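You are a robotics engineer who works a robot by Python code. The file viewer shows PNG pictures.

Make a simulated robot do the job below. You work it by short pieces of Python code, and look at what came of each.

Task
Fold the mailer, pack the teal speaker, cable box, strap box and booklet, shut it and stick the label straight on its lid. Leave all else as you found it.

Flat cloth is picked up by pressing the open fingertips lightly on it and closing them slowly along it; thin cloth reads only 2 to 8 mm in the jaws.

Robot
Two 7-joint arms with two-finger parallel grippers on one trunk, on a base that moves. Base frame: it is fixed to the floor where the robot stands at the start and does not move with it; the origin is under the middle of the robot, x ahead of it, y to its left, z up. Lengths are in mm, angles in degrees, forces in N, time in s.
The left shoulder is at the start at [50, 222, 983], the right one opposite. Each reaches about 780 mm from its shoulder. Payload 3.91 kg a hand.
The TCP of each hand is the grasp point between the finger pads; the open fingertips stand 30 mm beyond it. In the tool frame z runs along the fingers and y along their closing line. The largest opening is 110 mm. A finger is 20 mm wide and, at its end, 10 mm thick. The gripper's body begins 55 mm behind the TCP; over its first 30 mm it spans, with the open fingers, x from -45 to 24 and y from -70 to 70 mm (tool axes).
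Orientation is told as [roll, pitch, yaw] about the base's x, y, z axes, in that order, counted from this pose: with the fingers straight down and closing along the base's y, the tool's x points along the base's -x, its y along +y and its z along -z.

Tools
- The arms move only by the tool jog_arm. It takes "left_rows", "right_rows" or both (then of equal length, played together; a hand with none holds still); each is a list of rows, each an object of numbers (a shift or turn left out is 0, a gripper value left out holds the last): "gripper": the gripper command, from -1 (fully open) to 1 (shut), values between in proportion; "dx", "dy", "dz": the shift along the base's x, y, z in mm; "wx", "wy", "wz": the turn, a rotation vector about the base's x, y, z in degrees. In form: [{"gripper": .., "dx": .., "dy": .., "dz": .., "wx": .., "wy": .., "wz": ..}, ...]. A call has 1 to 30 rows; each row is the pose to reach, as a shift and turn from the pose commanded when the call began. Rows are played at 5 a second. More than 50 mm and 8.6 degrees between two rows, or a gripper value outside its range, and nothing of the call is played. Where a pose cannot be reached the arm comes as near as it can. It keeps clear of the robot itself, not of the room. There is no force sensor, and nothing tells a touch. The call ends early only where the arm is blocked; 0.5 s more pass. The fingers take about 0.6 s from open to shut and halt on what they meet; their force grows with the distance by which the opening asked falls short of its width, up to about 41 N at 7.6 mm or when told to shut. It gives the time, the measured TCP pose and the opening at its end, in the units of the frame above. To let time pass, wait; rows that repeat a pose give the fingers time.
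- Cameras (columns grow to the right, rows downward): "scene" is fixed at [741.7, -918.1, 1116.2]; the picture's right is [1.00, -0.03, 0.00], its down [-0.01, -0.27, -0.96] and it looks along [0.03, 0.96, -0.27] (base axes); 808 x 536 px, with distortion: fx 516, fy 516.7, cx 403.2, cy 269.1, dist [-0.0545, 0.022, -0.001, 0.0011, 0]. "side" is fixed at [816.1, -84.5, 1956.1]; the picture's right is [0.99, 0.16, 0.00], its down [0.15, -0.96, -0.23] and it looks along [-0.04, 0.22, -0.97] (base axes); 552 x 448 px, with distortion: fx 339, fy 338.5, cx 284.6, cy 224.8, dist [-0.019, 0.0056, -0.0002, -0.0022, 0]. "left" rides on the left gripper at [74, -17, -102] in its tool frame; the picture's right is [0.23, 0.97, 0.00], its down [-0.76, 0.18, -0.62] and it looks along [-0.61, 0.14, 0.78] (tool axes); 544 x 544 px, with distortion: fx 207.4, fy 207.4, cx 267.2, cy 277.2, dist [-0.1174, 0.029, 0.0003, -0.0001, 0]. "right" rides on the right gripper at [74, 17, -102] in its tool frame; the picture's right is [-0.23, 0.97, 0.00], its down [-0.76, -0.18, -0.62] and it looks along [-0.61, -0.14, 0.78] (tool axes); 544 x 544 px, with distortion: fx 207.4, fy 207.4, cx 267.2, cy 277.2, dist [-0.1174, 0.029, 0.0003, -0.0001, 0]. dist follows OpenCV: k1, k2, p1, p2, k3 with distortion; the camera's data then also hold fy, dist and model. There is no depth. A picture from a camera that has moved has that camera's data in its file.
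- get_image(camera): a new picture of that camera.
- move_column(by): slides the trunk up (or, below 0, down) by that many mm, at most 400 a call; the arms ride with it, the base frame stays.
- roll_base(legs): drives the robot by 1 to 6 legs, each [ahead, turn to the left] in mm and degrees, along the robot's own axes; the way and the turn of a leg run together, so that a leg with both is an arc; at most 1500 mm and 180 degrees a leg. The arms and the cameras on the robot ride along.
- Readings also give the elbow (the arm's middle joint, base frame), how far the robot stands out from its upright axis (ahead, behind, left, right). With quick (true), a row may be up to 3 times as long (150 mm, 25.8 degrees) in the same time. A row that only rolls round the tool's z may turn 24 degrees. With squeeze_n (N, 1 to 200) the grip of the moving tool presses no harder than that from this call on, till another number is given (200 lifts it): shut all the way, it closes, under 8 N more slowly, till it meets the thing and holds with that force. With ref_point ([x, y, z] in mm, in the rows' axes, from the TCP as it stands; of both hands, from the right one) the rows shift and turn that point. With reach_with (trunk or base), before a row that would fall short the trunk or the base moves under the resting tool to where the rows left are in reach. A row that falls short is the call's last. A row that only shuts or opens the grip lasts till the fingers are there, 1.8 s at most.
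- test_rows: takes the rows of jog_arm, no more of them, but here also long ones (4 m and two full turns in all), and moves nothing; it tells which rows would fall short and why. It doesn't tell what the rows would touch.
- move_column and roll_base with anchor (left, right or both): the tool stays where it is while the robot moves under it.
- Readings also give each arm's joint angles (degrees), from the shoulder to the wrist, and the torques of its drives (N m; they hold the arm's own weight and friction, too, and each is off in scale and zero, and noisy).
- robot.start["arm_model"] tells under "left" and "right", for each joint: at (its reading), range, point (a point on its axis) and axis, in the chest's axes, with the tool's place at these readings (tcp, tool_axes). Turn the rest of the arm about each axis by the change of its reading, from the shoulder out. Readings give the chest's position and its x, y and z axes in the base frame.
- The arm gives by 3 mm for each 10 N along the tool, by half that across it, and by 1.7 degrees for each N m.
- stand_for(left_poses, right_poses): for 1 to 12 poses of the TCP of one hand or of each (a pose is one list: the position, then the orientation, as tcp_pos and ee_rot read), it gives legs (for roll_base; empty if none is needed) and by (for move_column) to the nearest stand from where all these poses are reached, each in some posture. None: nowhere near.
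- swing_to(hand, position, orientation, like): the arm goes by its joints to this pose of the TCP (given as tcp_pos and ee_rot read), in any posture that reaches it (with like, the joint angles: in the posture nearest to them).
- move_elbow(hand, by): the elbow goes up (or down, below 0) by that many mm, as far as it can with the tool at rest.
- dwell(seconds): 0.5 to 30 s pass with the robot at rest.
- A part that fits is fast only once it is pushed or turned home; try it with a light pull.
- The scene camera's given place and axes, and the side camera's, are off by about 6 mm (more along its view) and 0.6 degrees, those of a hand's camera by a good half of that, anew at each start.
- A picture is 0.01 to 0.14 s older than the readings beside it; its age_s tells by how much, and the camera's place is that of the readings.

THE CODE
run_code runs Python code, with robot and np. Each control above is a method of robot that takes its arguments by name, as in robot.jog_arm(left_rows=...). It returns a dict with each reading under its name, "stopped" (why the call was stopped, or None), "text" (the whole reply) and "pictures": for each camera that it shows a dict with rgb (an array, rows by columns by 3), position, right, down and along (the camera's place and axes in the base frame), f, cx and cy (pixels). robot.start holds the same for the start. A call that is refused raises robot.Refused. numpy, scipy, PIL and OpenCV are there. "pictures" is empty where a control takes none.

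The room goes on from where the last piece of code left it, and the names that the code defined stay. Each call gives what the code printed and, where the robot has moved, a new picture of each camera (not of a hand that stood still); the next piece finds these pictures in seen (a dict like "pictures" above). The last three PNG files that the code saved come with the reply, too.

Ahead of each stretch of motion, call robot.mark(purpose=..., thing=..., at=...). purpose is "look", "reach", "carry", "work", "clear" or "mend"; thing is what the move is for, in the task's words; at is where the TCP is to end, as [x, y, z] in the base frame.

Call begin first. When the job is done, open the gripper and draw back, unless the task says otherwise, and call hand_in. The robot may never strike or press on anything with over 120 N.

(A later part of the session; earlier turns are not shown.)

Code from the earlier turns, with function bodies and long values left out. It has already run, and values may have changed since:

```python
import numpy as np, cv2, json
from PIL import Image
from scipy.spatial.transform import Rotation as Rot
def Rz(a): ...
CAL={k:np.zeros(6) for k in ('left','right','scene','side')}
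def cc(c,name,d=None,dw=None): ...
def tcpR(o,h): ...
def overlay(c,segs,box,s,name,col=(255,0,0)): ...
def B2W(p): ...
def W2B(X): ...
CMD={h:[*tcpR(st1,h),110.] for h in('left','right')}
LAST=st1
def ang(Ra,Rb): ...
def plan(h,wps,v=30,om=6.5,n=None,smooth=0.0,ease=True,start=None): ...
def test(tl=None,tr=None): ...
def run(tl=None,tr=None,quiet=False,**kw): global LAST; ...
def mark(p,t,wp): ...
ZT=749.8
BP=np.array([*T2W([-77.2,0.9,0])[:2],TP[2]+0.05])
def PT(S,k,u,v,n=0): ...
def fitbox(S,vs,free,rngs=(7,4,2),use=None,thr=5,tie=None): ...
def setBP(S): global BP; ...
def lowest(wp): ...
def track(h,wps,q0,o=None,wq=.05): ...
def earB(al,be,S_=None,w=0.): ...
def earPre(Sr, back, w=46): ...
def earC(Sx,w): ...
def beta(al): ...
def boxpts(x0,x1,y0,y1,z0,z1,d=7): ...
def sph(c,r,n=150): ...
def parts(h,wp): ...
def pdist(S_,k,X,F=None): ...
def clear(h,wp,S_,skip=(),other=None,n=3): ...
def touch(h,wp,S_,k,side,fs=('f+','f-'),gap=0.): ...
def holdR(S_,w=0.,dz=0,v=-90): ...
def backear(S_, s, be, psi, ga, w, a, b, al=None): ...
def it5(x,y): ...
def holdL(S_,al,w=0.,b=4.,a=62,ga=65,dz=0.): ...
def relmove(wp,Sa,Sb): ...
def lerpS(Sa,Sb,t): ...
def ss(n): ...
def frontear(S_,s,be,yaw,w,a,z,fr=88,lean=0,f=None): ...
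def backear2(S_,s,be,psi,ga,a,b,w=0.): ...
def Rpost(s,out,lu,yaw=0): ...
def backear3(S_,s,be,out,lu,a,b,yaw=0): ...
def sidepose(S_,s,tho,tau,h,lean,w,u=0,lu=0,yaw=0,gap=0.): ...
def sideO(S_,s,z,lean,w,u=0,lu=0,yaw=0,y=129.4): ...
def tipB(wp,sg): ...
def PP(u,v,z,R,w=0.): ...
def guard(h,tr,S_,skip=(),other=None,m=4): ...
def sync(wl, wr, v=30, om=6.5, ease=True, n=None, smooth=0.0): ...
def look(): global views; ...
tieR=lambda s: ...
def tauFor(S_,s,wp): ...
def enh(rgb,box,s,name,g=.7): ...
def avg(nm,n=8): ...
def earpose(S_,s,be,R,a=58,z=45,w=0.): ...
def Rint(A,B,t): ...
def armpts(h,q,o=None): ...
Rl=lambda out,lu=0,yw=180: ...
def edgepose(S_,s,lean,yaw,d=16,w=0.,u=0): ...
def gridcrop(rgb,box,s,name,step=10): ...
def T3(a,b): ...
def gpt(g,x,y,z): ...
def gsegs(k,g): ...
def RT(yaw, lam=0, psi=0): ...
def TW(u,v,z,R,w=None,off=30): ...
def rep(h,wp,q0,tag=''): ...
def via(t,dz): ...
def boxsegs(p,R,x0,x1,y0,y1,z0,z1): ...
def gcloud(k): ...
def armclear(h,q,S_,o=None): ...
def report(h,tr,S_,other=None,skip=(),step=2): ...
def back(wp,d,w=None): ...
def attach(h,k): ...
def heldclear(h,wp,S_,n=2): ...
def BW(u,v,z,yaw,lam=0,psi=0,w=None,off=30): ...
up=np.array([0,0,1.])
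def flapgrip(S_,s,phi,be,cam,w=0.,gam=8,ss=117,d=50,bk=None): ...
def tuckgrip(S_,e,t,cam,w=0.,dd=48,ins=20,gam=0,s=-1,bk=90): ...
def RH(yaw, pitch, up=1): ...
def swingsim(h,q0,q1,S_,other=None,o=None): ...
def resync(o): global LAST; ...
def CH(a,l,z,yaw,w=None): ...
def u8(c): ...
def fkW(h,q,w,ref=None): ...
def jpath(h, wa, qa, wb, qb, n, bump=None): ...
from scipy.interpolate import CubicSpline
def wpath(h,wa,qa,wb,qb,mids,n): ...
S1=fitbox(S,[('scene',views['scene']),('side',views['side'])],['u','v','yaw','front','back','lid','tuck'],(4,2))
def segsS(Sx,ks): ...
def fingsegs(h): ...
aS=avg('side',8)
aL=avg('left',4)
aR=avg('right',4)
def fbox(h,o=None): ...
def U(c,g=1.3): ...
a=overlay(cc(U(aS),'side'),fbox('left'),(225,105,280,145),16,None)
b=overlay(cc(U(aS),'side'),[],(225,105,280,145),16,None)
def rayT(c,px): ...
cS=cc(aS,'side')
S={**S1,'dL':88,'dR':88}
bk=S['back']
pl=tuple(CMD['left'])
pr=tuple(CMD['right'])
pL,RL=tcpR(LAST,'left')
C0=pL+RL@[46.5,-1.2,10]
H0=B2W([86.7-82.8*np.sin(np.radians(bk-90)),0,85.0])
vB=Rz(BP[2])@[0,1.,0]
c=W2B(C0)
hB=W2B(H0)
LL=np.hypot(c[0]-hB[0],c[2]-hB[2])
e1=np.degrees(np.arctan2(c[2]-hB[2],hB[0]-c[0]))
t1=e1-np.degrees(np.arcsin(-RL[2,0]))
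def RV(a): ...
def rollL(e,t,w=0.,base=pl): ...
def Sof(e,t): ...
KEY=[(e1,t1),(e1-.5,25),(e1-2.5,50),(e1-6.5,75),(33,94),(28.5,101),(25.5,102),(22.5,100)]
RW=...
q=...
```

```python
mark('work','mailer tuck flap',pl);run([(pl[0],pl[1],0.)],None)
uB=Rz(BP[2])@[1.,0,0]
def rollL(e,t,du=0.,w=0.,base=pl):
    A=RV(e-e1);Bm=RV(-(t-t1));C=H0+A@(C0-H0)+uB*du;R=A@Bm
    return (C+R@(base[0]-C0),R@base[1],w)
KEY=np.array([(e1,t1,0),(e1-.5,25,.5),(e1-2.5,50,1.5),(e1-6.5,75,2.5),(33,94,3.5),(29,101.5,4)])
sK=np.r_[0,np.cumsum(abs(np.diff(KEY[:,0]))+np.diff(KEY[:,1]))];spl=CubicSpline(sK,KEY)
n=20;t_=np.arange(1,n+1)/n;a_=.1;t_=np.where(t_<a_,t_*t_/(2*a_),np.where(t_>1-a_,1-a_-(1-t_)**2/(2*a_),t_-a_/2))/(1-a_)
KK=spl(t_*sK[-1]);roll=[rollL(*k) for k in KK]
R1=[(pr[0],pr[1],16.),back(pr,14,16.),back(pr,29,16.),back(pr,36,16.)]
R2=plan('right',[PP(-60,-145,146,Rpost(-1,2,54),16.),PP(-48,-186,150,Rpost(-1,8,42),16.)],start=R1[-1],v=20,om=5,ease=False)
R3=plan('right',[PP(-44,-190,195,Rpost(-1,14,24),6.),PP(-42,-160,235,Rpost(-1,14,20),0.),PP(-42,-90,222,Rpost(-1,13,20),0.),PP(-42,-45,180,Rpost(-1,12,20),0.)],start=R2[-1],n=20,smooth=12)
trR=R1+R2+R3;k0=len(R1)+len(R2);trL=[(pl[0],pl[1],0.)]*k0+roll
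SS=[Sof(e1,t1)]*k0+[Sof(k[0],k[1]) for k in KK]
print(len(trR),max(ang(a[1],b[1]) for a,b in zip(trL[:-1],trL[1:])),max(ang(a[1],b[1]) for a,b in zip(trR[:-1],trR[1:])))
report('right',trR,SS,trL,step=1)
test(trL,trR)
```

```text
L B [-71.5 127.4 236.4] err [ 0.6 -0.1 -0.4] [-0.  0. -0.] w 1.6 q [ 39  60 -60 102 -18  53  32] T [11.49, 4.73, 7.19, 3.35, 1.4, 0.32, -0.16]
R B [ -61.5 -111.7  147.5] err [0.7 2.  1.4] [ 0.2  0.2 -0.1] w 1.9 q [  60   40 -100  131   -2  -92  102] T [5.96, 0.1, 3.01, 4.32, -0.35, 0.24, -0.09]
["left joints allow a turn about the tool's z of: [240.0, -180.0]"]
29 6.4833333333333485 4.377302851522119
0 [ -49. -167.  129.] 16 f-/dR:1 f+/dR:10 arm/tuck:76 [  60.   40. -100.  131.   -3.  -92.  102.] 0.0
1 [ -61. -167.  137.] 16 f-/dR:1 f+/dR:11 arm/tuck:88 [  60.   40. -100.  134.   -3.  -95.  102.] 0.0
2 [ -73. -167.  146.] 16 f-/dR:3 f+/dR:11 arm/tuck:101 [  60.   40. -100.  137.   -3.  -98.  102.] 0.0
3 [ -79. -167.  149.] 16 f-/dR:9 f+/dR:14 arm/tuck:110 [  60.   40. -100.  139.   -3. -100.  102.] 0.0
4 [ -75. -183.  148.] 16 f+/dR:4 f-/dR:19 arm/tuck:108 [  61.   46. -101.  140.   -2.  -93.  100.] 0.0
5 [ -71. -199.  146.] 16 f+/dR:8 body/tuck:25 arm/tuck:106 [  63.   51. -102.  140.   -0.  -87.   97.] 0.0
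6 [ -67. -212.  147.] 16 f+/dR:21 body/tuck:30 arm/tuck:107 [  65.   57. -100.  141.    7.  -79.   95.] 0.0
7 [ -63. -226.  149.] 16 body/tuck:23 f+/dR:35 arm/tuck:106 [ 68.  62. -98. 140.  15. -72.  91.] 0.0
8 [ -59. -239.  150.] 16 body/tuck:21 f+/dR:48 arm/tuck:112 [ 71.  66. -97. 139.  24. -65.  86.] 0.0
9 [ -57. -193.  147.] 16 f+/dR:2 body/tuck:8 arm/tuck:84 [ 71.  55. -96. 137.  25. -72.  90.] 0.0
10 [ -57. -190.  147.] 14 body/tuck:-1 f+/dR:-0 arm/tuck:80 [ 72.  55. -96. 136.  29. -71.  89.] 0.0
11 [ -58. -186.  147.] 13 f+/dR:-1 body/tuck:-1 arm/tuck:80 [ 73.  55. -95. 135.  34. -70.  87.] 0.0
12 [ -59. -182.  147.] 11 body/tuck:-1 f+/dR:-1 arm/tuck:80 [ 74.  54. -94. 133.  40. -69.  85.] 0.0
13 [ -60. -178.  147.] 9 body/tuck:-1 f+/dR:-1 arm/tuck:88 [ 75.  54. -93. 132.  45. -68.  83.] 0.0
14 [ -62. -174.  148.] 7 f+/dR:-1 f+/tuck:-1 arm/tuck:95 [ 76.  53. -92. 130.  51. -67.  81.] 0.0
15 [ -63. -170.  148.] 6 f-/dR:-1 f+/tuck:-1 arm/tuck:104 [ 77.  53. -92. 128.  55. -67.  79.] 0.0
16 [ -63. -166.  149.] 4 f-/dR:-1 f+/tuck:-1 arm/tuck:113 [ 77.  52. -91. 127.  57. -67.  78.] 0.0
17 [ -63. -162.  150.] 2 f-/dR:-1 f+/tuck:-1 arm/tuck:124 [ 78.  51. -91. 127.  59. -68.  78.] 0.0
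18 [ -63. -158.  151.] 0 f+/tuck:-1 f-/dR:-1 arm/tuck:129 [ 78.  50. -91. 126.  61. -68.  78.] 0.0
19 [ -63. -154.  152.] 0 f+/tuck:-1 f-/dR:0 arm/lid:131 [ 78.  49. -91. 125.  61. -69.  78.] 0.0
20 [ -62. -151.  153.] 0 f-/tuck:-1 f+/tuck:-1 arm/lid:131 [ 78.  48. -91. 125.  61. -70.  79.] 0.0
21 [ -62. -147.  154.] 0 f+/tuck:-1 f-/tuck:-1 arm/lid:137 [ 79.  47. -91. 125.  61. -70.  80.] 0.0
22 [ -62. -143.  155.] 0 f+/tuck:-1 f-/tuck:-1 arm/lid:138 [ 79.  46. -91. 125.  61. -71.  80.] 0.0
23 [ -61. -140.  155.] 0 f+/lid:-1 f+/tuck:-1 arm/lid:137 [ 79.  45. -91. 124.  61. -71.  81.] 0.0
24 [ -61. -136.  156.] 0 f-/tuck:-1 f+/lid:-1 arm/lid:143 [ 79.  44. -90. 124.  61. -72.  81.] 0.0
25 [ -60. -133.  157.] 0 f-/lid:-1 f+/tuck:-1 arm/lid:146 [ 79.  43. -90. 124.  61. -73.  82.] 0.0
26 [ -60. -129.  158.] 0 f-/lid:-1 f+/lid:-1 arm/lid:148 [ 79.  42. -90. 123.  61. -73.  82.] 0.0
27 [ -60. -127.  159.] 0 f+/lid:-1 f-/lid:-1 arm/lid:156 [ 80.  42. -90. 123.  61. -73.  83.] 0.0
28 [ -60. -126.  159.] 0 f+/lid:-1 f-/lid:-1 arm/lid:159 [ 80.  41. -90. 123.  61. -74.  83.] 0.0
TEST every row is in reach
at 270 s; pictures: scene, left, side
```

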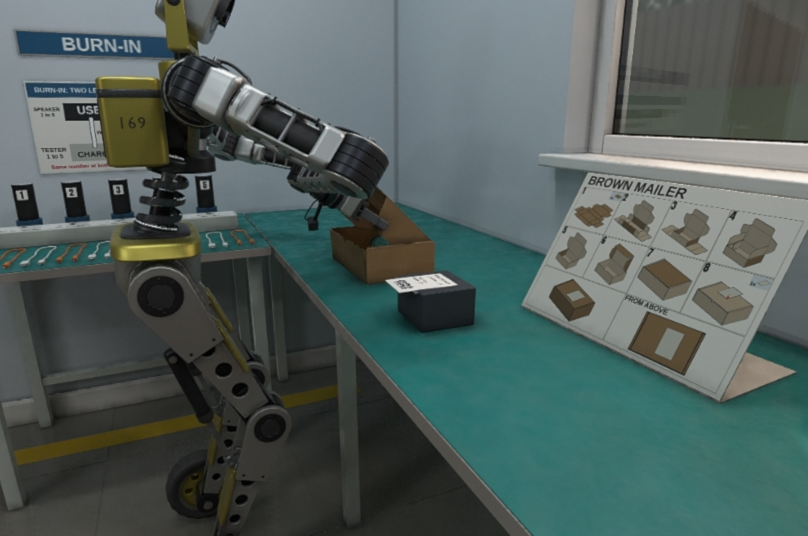

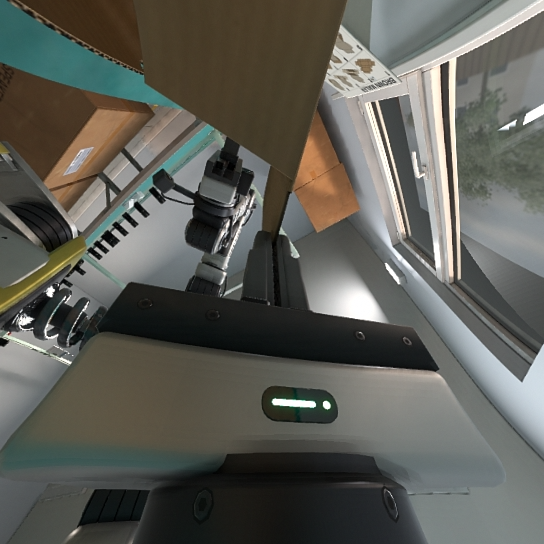

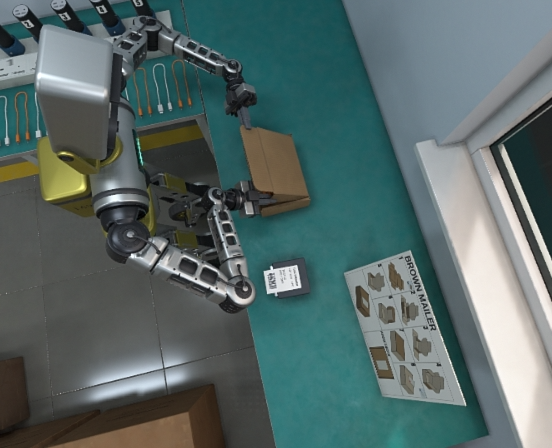

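```python
R2=plan('right',[PP(-64,-145,147,Rpost(-1,2,54),16.),PP(-50,-190,148,Rpost(-1,8,43),16.)],start=R1[-1],v=20,om=5,ease=False)
R3=plan('right',[PP(-44,-200,190,Rpost(-1,14,24),6.),PP(-42,-170,235,Rpost(-1,14,20),0.),PP(-42,-90,228,Rpost(-1,13,20),0.),PP(-42,-45,180,Rpost(-1,12,20),0.)],start=R2[-1],n=20,smooth=.7)
trR=R1+R2+R3;k0=len(R1)+len(R2);trL=[(pl[0],pl[1],0.)]*k0+roll
SS=[Sof(e1,t1)]*k0+[Sof(k[0],k[1]) for k in KK]
print(len(trR),max(ang(a[1],b[1]) for a,b in zip(trL[:-1],trL[1:])),max(ang(a[1],b[1]) for a,b in zip(trR[:-1],trR[1:])))
report('right',trR,SS,trL,step=1)
test(trL,trR)
```

```text
29 6.4833333333333485 4.113039583462625
0 [ -49. -167.  129.] 16 f-/dR:1 f+/dR:10 arm/tuck:76 [  60.   40. -100.  131.   -3.  -92.  102.] 0.0
1 [ -61. -167.  137.] 16 f-/dR:1 f+/dR:11 arm/tuck:88 [  60.   40. -100.  134.   -3.  -95.  102.] 0.0
2 [ -73. -167.  146.] 16 f-/dR:3 f+/dR:11 arm/tuck:101 [  60.   40. -100.  137.   -3.  -98.  102.] 0.0
3 [ -79. -167.  149.] 16 f-/dR:9 f+/dR:14 arm/tuck:110 [  60.   40. -100.  139.   -3. -100.  102.] 0.0
4 [ -77. -183.  148.] 16 f+/dR:6 f-/dR:19 arm/tuck:108 [  61.   46. -101.  140.   -2.  -94.  100.] 0.0
5 [ -75. -199.  147.] 16 f+/dR:9 body/tuck:28 arm/tuck:110 [  63.   51. -102.  141.   -1.  -88.   98.] 0.0
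6 [ -70. -214.  147.] 16 f+/dR:23 body/tuck:33 arm/tuck:107 [  65.   57. -100.  141.    6.  -79.   95.] 0.0
7 [ -66. -228.  148.] 16 body/tuck:27 f+/dR:37 arm/tuck:112 [ 68.  63. -99. 141.  13. -71.  92.] 0.0
8 [ -61. -243.  148.] 16 body/tuck:27 f+/dR:52 arm/tuck:118 [ 71.  68. -98. 139.  22. -64.  86.] 0.0
9 [ -61. -244.  150.] 16 body/tuck:25 f+/dR:53 arm/tuck:118 [ 71.  68. -98. 139.  24. -63.  85.] 0.0
10 [ -60. -245.  155.] 14 body/tuck:24 f+/dR:55 arm/tuck:120 [ 74.  69. -97. 138.  31. -62.  82.] 0.0
11 [ -59. -247.  163.] 12 body/tuck:30 f+/dR:58 arm/tuck:127 [ 77.  69. -95. 137.  40. -61.  78.] 0.0
12 [ -57. -248.  170.] 11 body/tuck:37 f+/dR:61 arm/tuck:138 [ 79.  70. -94. 135.  49. -61.  73.] 0.0
13 [ -57. -249.  178.] 9 body/tuck:47 f+/dR:64 arm/tuck:150 [ 81.  70. -93. 133.  57. -61.  68.] 0.0
14 [ -56. -249.  186.] 7 body/tuck:63 f+/dR:64 arm/tuck:169 [ 83.  70. -91. 131.  65. -62.  64.] 0.0
15 [ -55. -246.  197.] 5 f+/lid:62 f+/dR:63 arm/tuck:182 [ 85.  68. -90. 129.  71. -64.  62.] 0.0
16 [ -54. -240.  208.] 4 f+/lid:59 f+/dR:60 arm/tuck:198 [ 87.  67. -89. 129.  74. -67.  62.] 0.0
17 [ -54. -231.  219.] 2 f+/lid:55 f+/dR:57 arm/tuck:211 [ 89.  64. -88. 128.  77. -69.  63.] 0.0
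18 [ -54. -219.  227.] 0 f+/lid:50 f+/dR:53 arm/lid:219 [ 90.  62. -87. 127.  79. -71.  65.] 0.0
19 [ -53. -206.  231.] 0 f+/lid:45 f+/tuck:48 arm/lid:219 [ 91.  59. -87. 126.  79. -72.  67.] 0.0
20 [ -53. -190.  232.] 0 f+/lid:41 f+/tuck:42 arm/lid:216 [ 91.  56. -87. 126.  78. -73.  70.] 0.0
21 [ -54. -175.  230.] 0 f-/lid:38 f+/lid:38 arm/lid:209 [ 91.  52. -88. 126.  77. -74.  73.] 0.0
22 [ -54. -159.  228.] 0 f-/lid:35 f-/tuck:35 arm/lid:208 [ 91.  49. -88. 125.  75. -74.  76.] 0.0
23 [ -54. -145.  222.] 0 f-/tuck:32 f-/lid:32 arm/lid:198 [ 90.  46. -89. 124.  74. -74.  78.] 0.0
24 [ -54. -132.  214.] 0 f-/lid:27 f-/tuck:27 arm/lid:190 [ 89.  43. -90. 123.  72. -74.  81.] 0.0
25 [ -54. -120.  203.] 0 f-/lid:21 f-/tuck:21 arm/lid:182 [ 88.  41. -91. 122.  70. -74.  83.] 0.0
26 [ -54. -109.  192.] 0 f-/lid:16 f-/tuck:16 arm/tuck:177 [ 87.  38. -92. 121.  68. -74.  84.] 0.0
27 [ -54. -101.  183.] 0 f-/lid:13 f-/tuck:14 arm/lid:175 [ 86.  36. -92. 120.  66. -74.  86.] 0.0
28 [-54. -98. 180.] 0 f-/lid:13 f+/lid:14 arm/tuck:172 [ 86.  36. -93. 120.  65. -74.  86.] 0.0
TEST every row is in reach
at 270 s; pictures: scene, side
```

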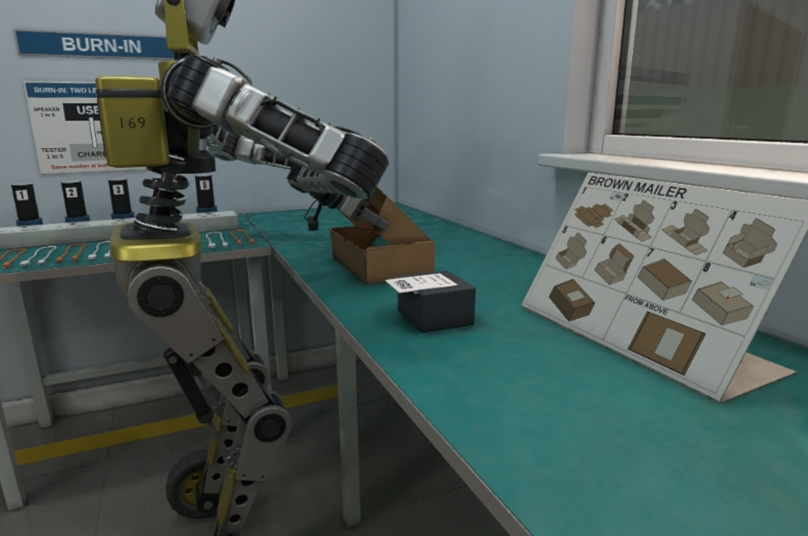

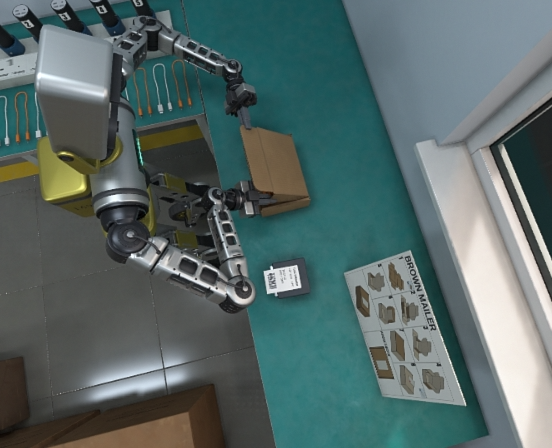

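```python
mark('work','mailer tuck flap',trL[-1]);run(trL,trR)
views=look();Sx=Sof(*KK[-1][:2])
S1=fitbox(Sx,[('scene',views['scene']),('side',views['side'])],['u','v','yaw','front','back','lid','tuck'],(4,2))
enh(views['scene']['rgb'],(310,170,450,295),8,'a.png')
```

```text
L B [-76.9 128.4 123.7] err [-0.9  1.   0.7] [ 0.1 -0.5 -0.4] w 1.6 q [ 17  42 -38  85 -40  68 -87] T [9.51, 4.47, 5.56, 2.69, 0.87, -0.86, -0.21]
R B [-53.1 -51.3 206.8] err [-1.  -0.1 -0.8] [ 0.  -0.2  0.1] w 0.1 q [ 86  36 -93 120  65 -73  86] T [8.2, 1.0, 4.37, 1.45, -0.21, 0.31, -0.08]
["left joints allow a turn about the tool's z of: [100.0, -310.0]", "right joints allow a turn about the tool's z of: [90.0, -270.0]"]
n [151, 160] med 0.28 {'u': -12.7, 'v': -52.3, 'yaw': -0.1, 'front': 87.6, 'back': 91.4, 'lid': 59.6, 'tuck': 101.4}
at 277 s; pictures: scene, right, left, side, a.png
```

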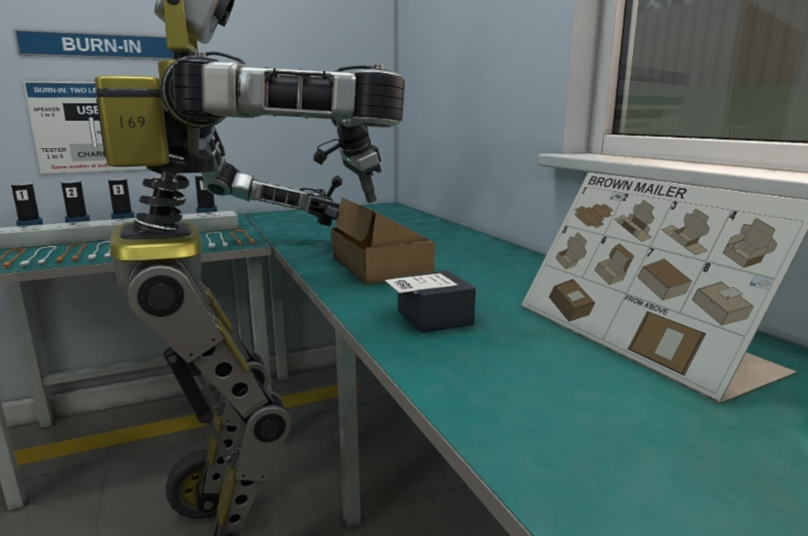

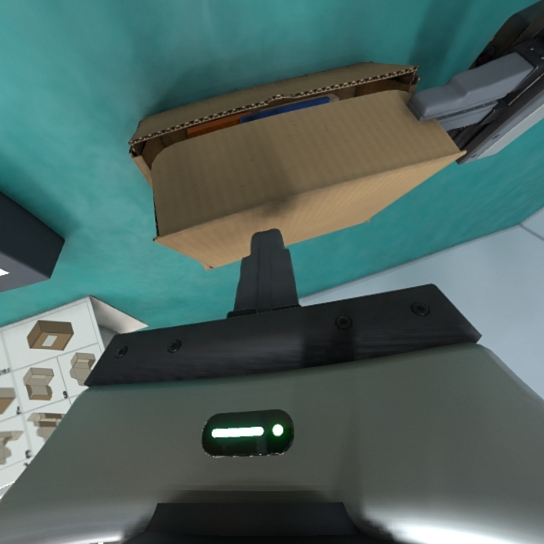

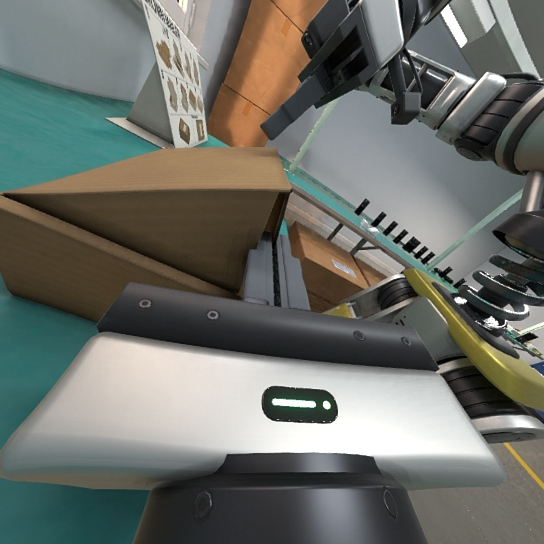

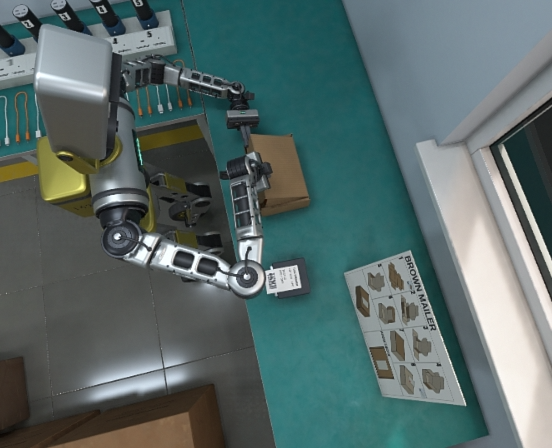

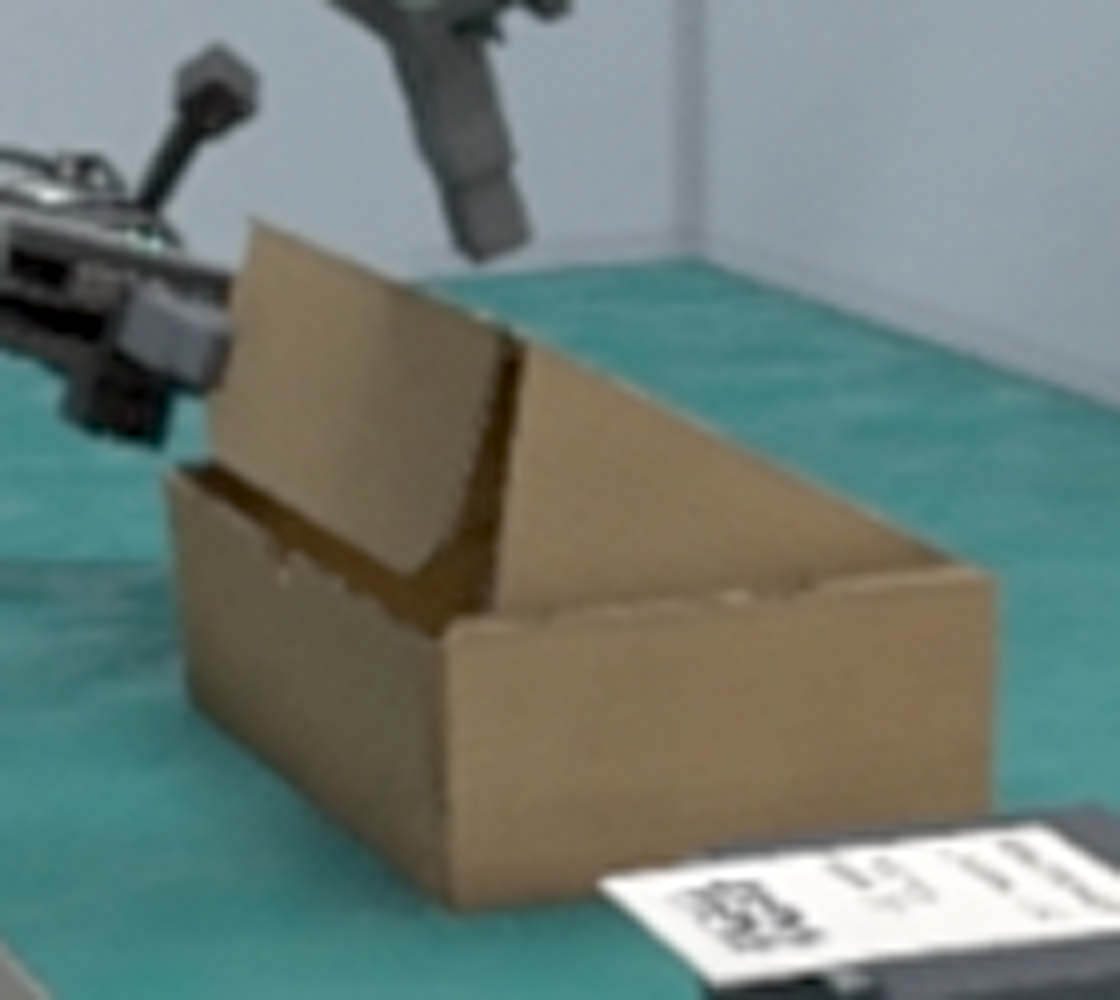

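```python
aR=avg('right',4);aC=avg('scene',8);aL=avg('left',3)
gridcrop(aR['rgb'],(115,50,275,250),6,'a.png');gridcrop(aR['rgb'],(300,45,480,185),6,'b.png')
gridcrop(aC['rgb'],(322,192,392,262),14,'c.png',5)
pL,RL=tcpR(LAST,'left')
for nm,x in[('tip outer',[-28.5,1.2,30]),('tip outer far',[-28.5,1.2,220]),('crease',[46.5,-1.2,10])]: print(nm,W2B(pL+RL@x).round(1))
```

```text
tip outer [-86.7  98.5  96.9]
tip outer far [-88.3 -91.5  97.1]
crease [-62.1 118.4 167.8]
at 277 s; pictures: a.png, b.png, c.png
```

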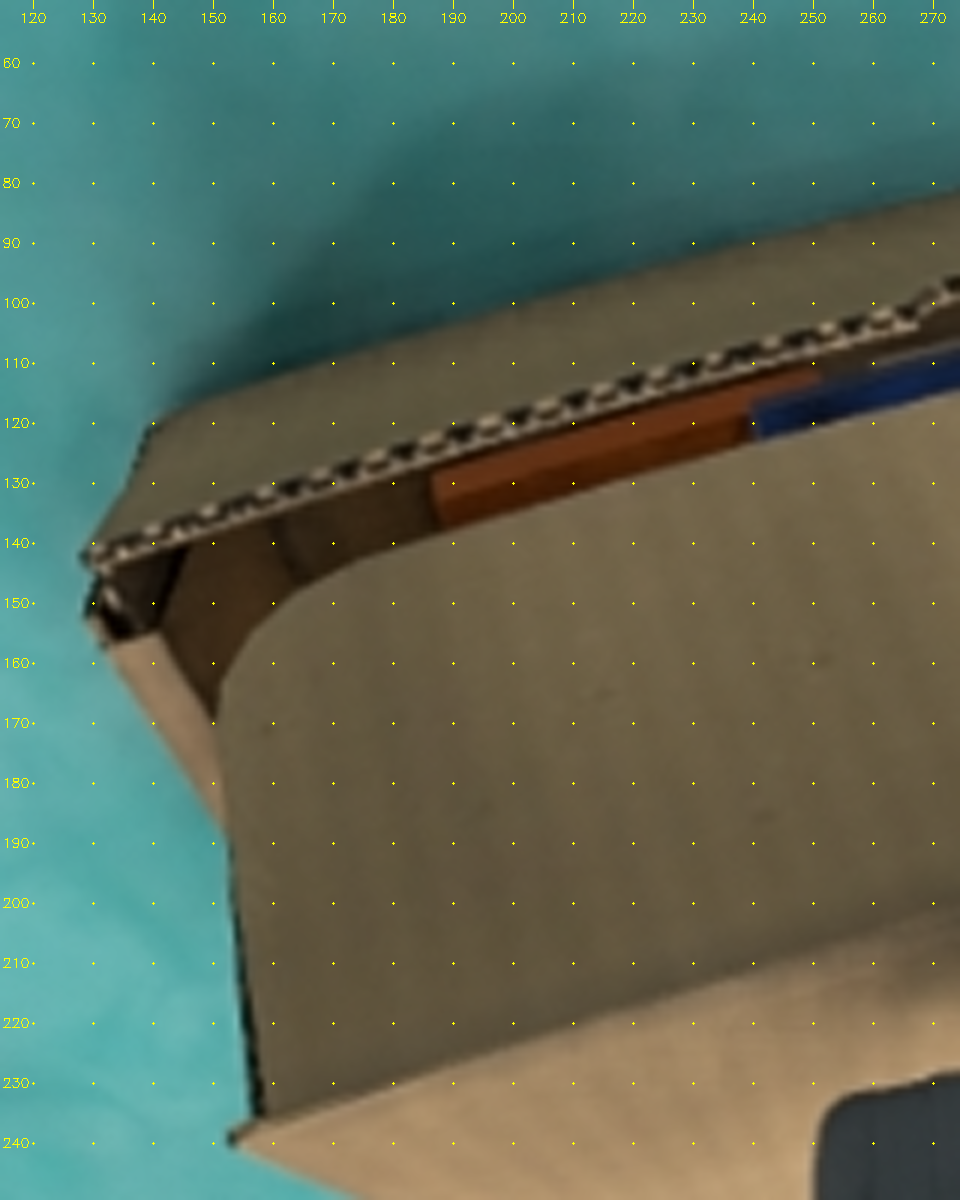

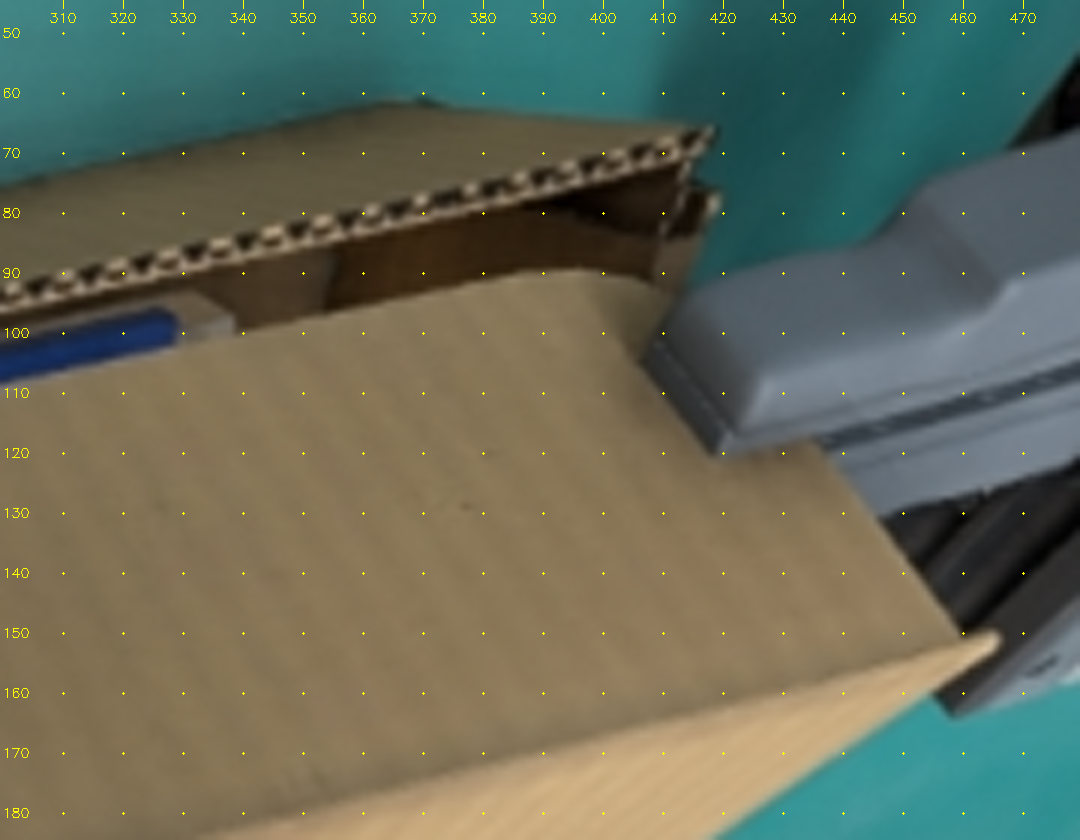

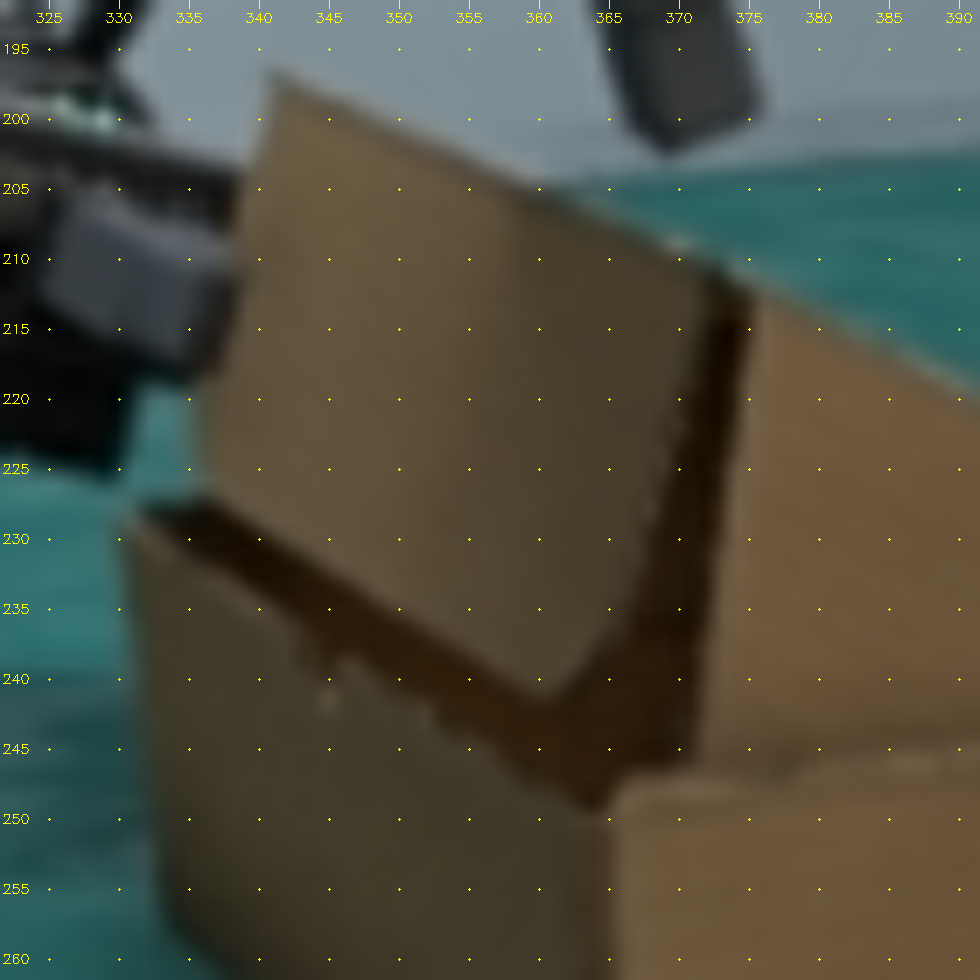

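```python
cR=cc(aR,'right');cC=cc(aC,'scene')
def hitz(c,px,z):
    o_,d=rayT(c,px);return W2B(o_+d*(ZT+z-o_[2])/d[2]).round(1)
def hitu(c,px,u):
    o_,d=rayT(c,px);a=W2B(o_);b=W2B(o_+d)-a;return (a+b*(u-a[0])/b[0]).round(1)
print('camR',W2B(cR['position']).round(),'camC',W2B(cC['position']).round())
for px in[(186,127.7),(240,111.8),(330,90.2),(390,77.2)]: print('wall inner',hitz(cR,px,85))
for px in[(188,138),(241,123),(329,102),(380,91.2)]: print('tip',hitz(cR,px,97),hitz(cR,px,95))
for px in[(340,229),(357,239.7)]: print('scene tip',hitu(cC,px,-87))
for px in[(336,231.5),(360,247.5)]: print('scene wall inner',hitu(cC,px,-90))
for px in[(141.5,155),(150.5,169)]: print('R inner wall top',hitz(cR,px,85))
for px in[(408,84)]: print('L inner wall top',hitz(cR,px,85))
print('tuck right edge',hitz(cR,(151.5,175),113),hitz(cR,(158,235),167))
```

```text
camR [-151.  -55.  274.] camC [ -490. -1183.   367.]
wall inner [-93.1 -76.7  85. ]
wall inner [-92.9 -32.8  85. ]
wall inner [-92.6  43.   85. ]
wall inner [-92.1  97.8  85. ]
tip [-89.7 -76.9  97. ] [-89.  -77.1  95. ]
tip [-89.1 -35.3  97. ] [-88.4 -35.1  95. ]
tip [-88.4  36.7  97. ] [-87.7  37.7  95. ]
tip [-88.  82.  97.] [-87.3  83.6  95. ]
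scene tip [-87.   57.9  91.8]
scene tip [-87.  -67.9  90.4]
scene wall inner [-90.   83.   80.6]
scene wall inner [-90.  -95.2  78.1]
R inner wall top [ -84.7 -118.7   85. ]
R inner wall top [ -71.9 -118.5   85. ]
L inner wall top [-84.1 118.6  85. ]
tuck right edge [ -79.3 -111.   113. ] [ -67.  -110.2  167. ]
at 277 s; pictures: none, as the robot has not moved
```

```python
eI,tI,duI=21.8,101.,3.5
KA=[KK[-1]*(1-f)+np.array([eI,tI,duI])*f for f in(.12,.35,.62,.87,1.)]
trL=[rollL(*k) for k in KA]
Hn=H0+uB*3.
def onlid(e,r,v,R,gap=0.,H=None):
    # closed fingertips resting on the lid's outer face, r from the hinge
    H=Hn if H is None else H
    d=RV(e)@(-uB);nrm=RV(e)@up;P=H+d*r+vB*v+nrm*2.4
    cs_=np.array([R@[x,y,0] for x in(-8.5,8.5) for y in(-8.5,8.5)]);tip=P+nrm*(gap-(cs_@nrm).min())
    return (tip-R[:,2]*30,R,0.)
Rp=Rpost(-1,12,20)
wR=onlid(eI,138,-45,Rp,0.5);print(W2B(wR[0]+wR[1][:,2]*30).round(1),RV(20)@(-uB),RV(20)@up)
p0=CMD['right'][0];trR=[(p0*(1-f)+wR[0]*f,Rp,0.) for f in(.12,.35,.62,.87,1.)]
for a,b,k in zip(trL,trR,KA): print(clear('left',a,Sof(*k[:2]),('tuck',),b,3),'|',clear('right',b,Sof(*k[:2]),(),a,2))
mark('work','mailer tuck flap',trL[-1]);run(trL,trR)
views=look();enh(views['scene']['rgb'],(310,180,450,295),8,'a.png');enh(views['right']['rgb'],(60,0,520,300),3,'b.png')
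```

```text
[-37.4 -45.  145.4] [-0.86187071 -0.37443437  0.34202014] [0.31369528 0.13628297 0.93969262]
f-/dL:-1 f+/dL:8 f-/bL:21 | f-/lid:12 f+/lid:13
f-/dL:-1 f+/dL:8 f-/bL:17 | f-/lid:10 f+/lid:11
f-/dL:-1 f+/dL:8 f-/bL:11 | f-/lid:7 f+/lid:8
f-/dL:-1 f-/bL:7 f-/oL:7 | f-/lid:4 f+/lid:6
f-/dL:-0 f-/bL:4 f-/oL:4 | f-/lid:3 f+/lid:4
L B [-81.3 127.6 103.9] err [-0.9  0.1  1.6] [-0.  -0.5 -0.5] w 1.6 q [ 16  40 -37  81 -41  70 -96] T [9.51, 3.22, 4.59, 3.81, 0.92, -0.17, -0.18]
R B [-46.8 -50.7 172.5] err [ 0.7  0.5 -0.5] [ 0.  -0.2  0.1] w 0.1 q [ 83  35 -97 118  60 -70  87] T [8.45, 0.51, 4.46, 1.9, -0.19, 0.23, -0.07]
["left joints allow a turn about the tool's z of: [90.0, -320.0]", "right joints allow a turn about the tool's z of: [140.0, -280.0]"]
at 279 s; pictures: scene, right, left, side, a.png, b.png
```

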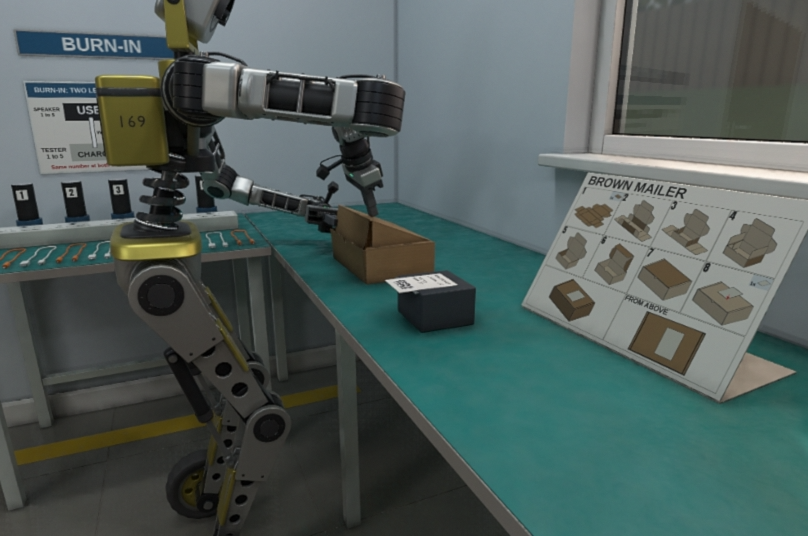

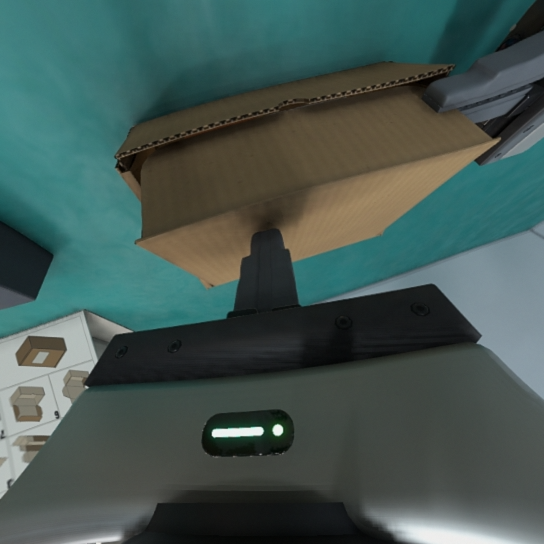

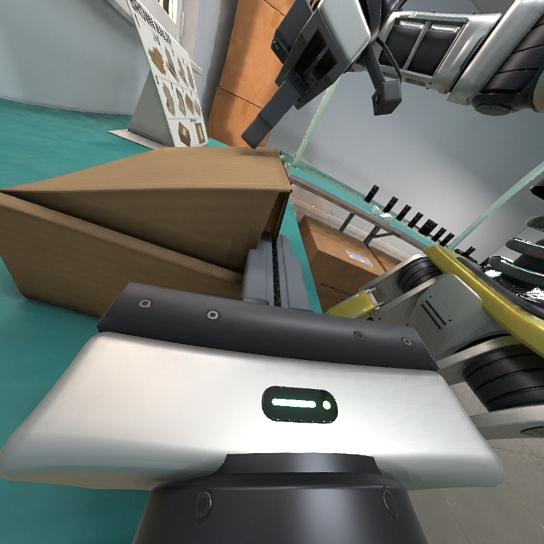

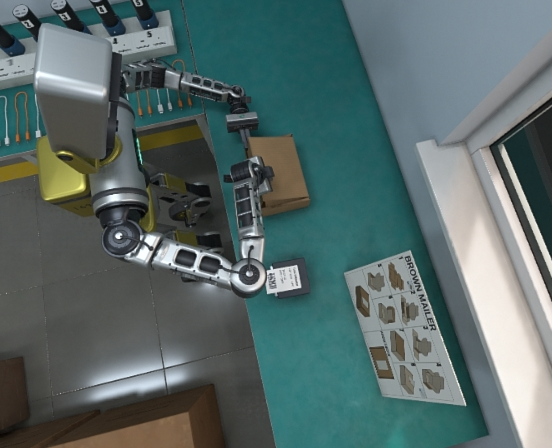

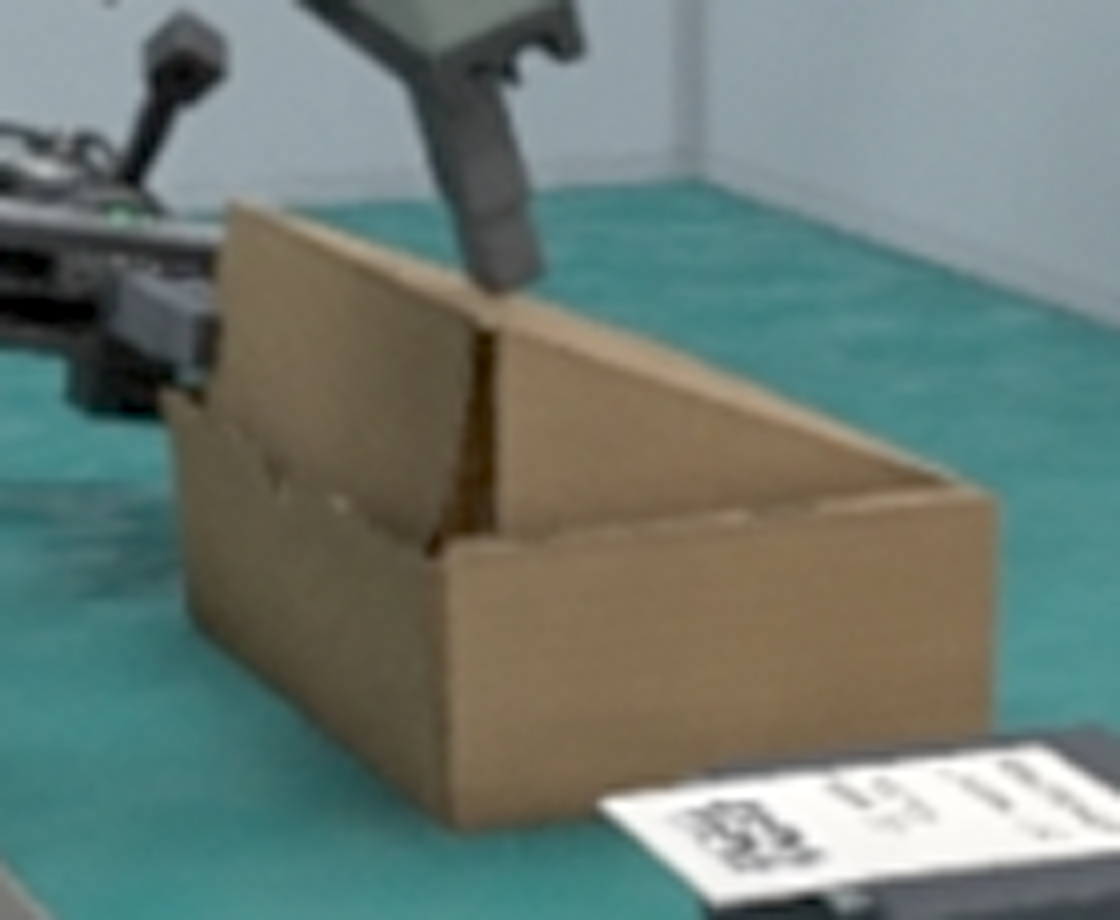

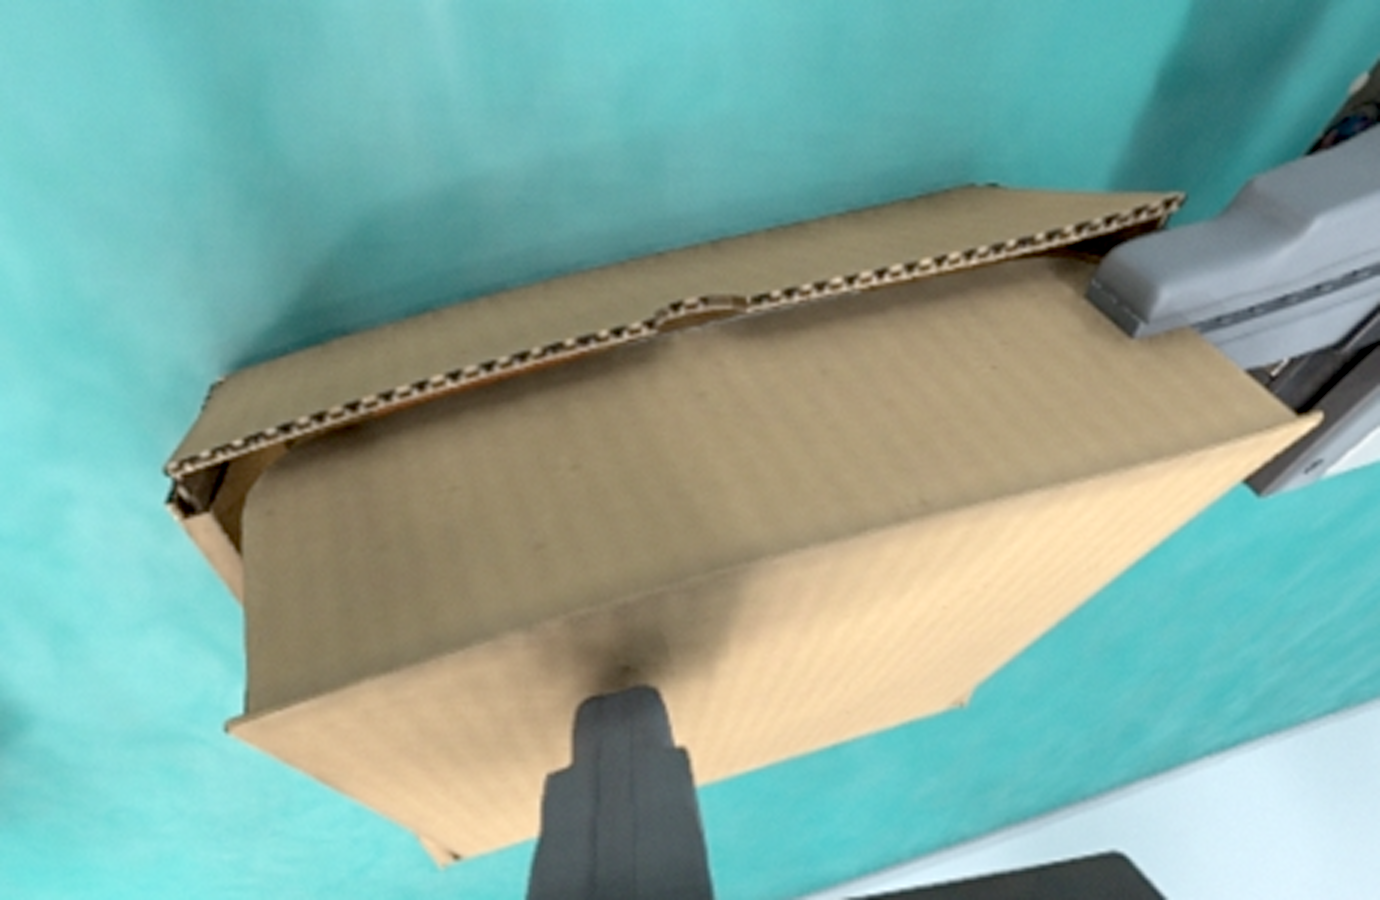

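```python
l0=tuple(CMD['left']);y_=l0[1][:,1];x_=l0[1][:,0]
l1=(l0[0]+y_*2.5,l0[1],6.);l2=(l0[0]+y_*5.5+x_*.5,l0[1],12.)
trL=[(l0[0],l0[1],0.),l1,l2,l2,back(l2,8),back(l2,22),back(l2,38),back(l2,50),back(l2,56)]
r1=onlid(eI-1.0,138,-45,Rp,0.)
es=[19.5,17,13.5,10,7,4.2,2,.5,-.3]
trR=[r1]*7+[onlid(e,138,-45,Rp,0.) for e in es]
trL=trL+[trL[-1]]*(len(trR)-len(trL))
print(W2B(trR[-1][0]+Rp[:,2]*30).round(1))
mark('work','mailer lid',trR[-1]);run(trL,trR)
views=look();enh(views['scene']['rgb'],(310,180,450,295),8,'a.png')
```

```text
[-51.  -45.   91.2]
L B [-84.9 181.2 102.9] err [ 0.6 -2.3 -0.8] [ 0.3 -0.2 -0. ] w 11.8 q [ 14  44 -34  78 -38  76 -98] T [8.84, 5.72, 5.0, 3.55, 1.18, 0.38, -0.1]
R B [-60.  -50.8 119. ] err [1.  0.4 0.2] [ 0.1 -0.4  0.1] w 0.1 q [  76   34 -100  117   50  -66   90] T [6.45, -0.7, 3.28, 2.78, 0.24, 0.25, -0.02]
["left joints allow a turn about the tool's z of: [80.0, -300.0]", "right joints allow a turn about the tool's z of: [140.0, -300.0]"]
at 282 s; pictures: scene, right, left, side, a.png
```

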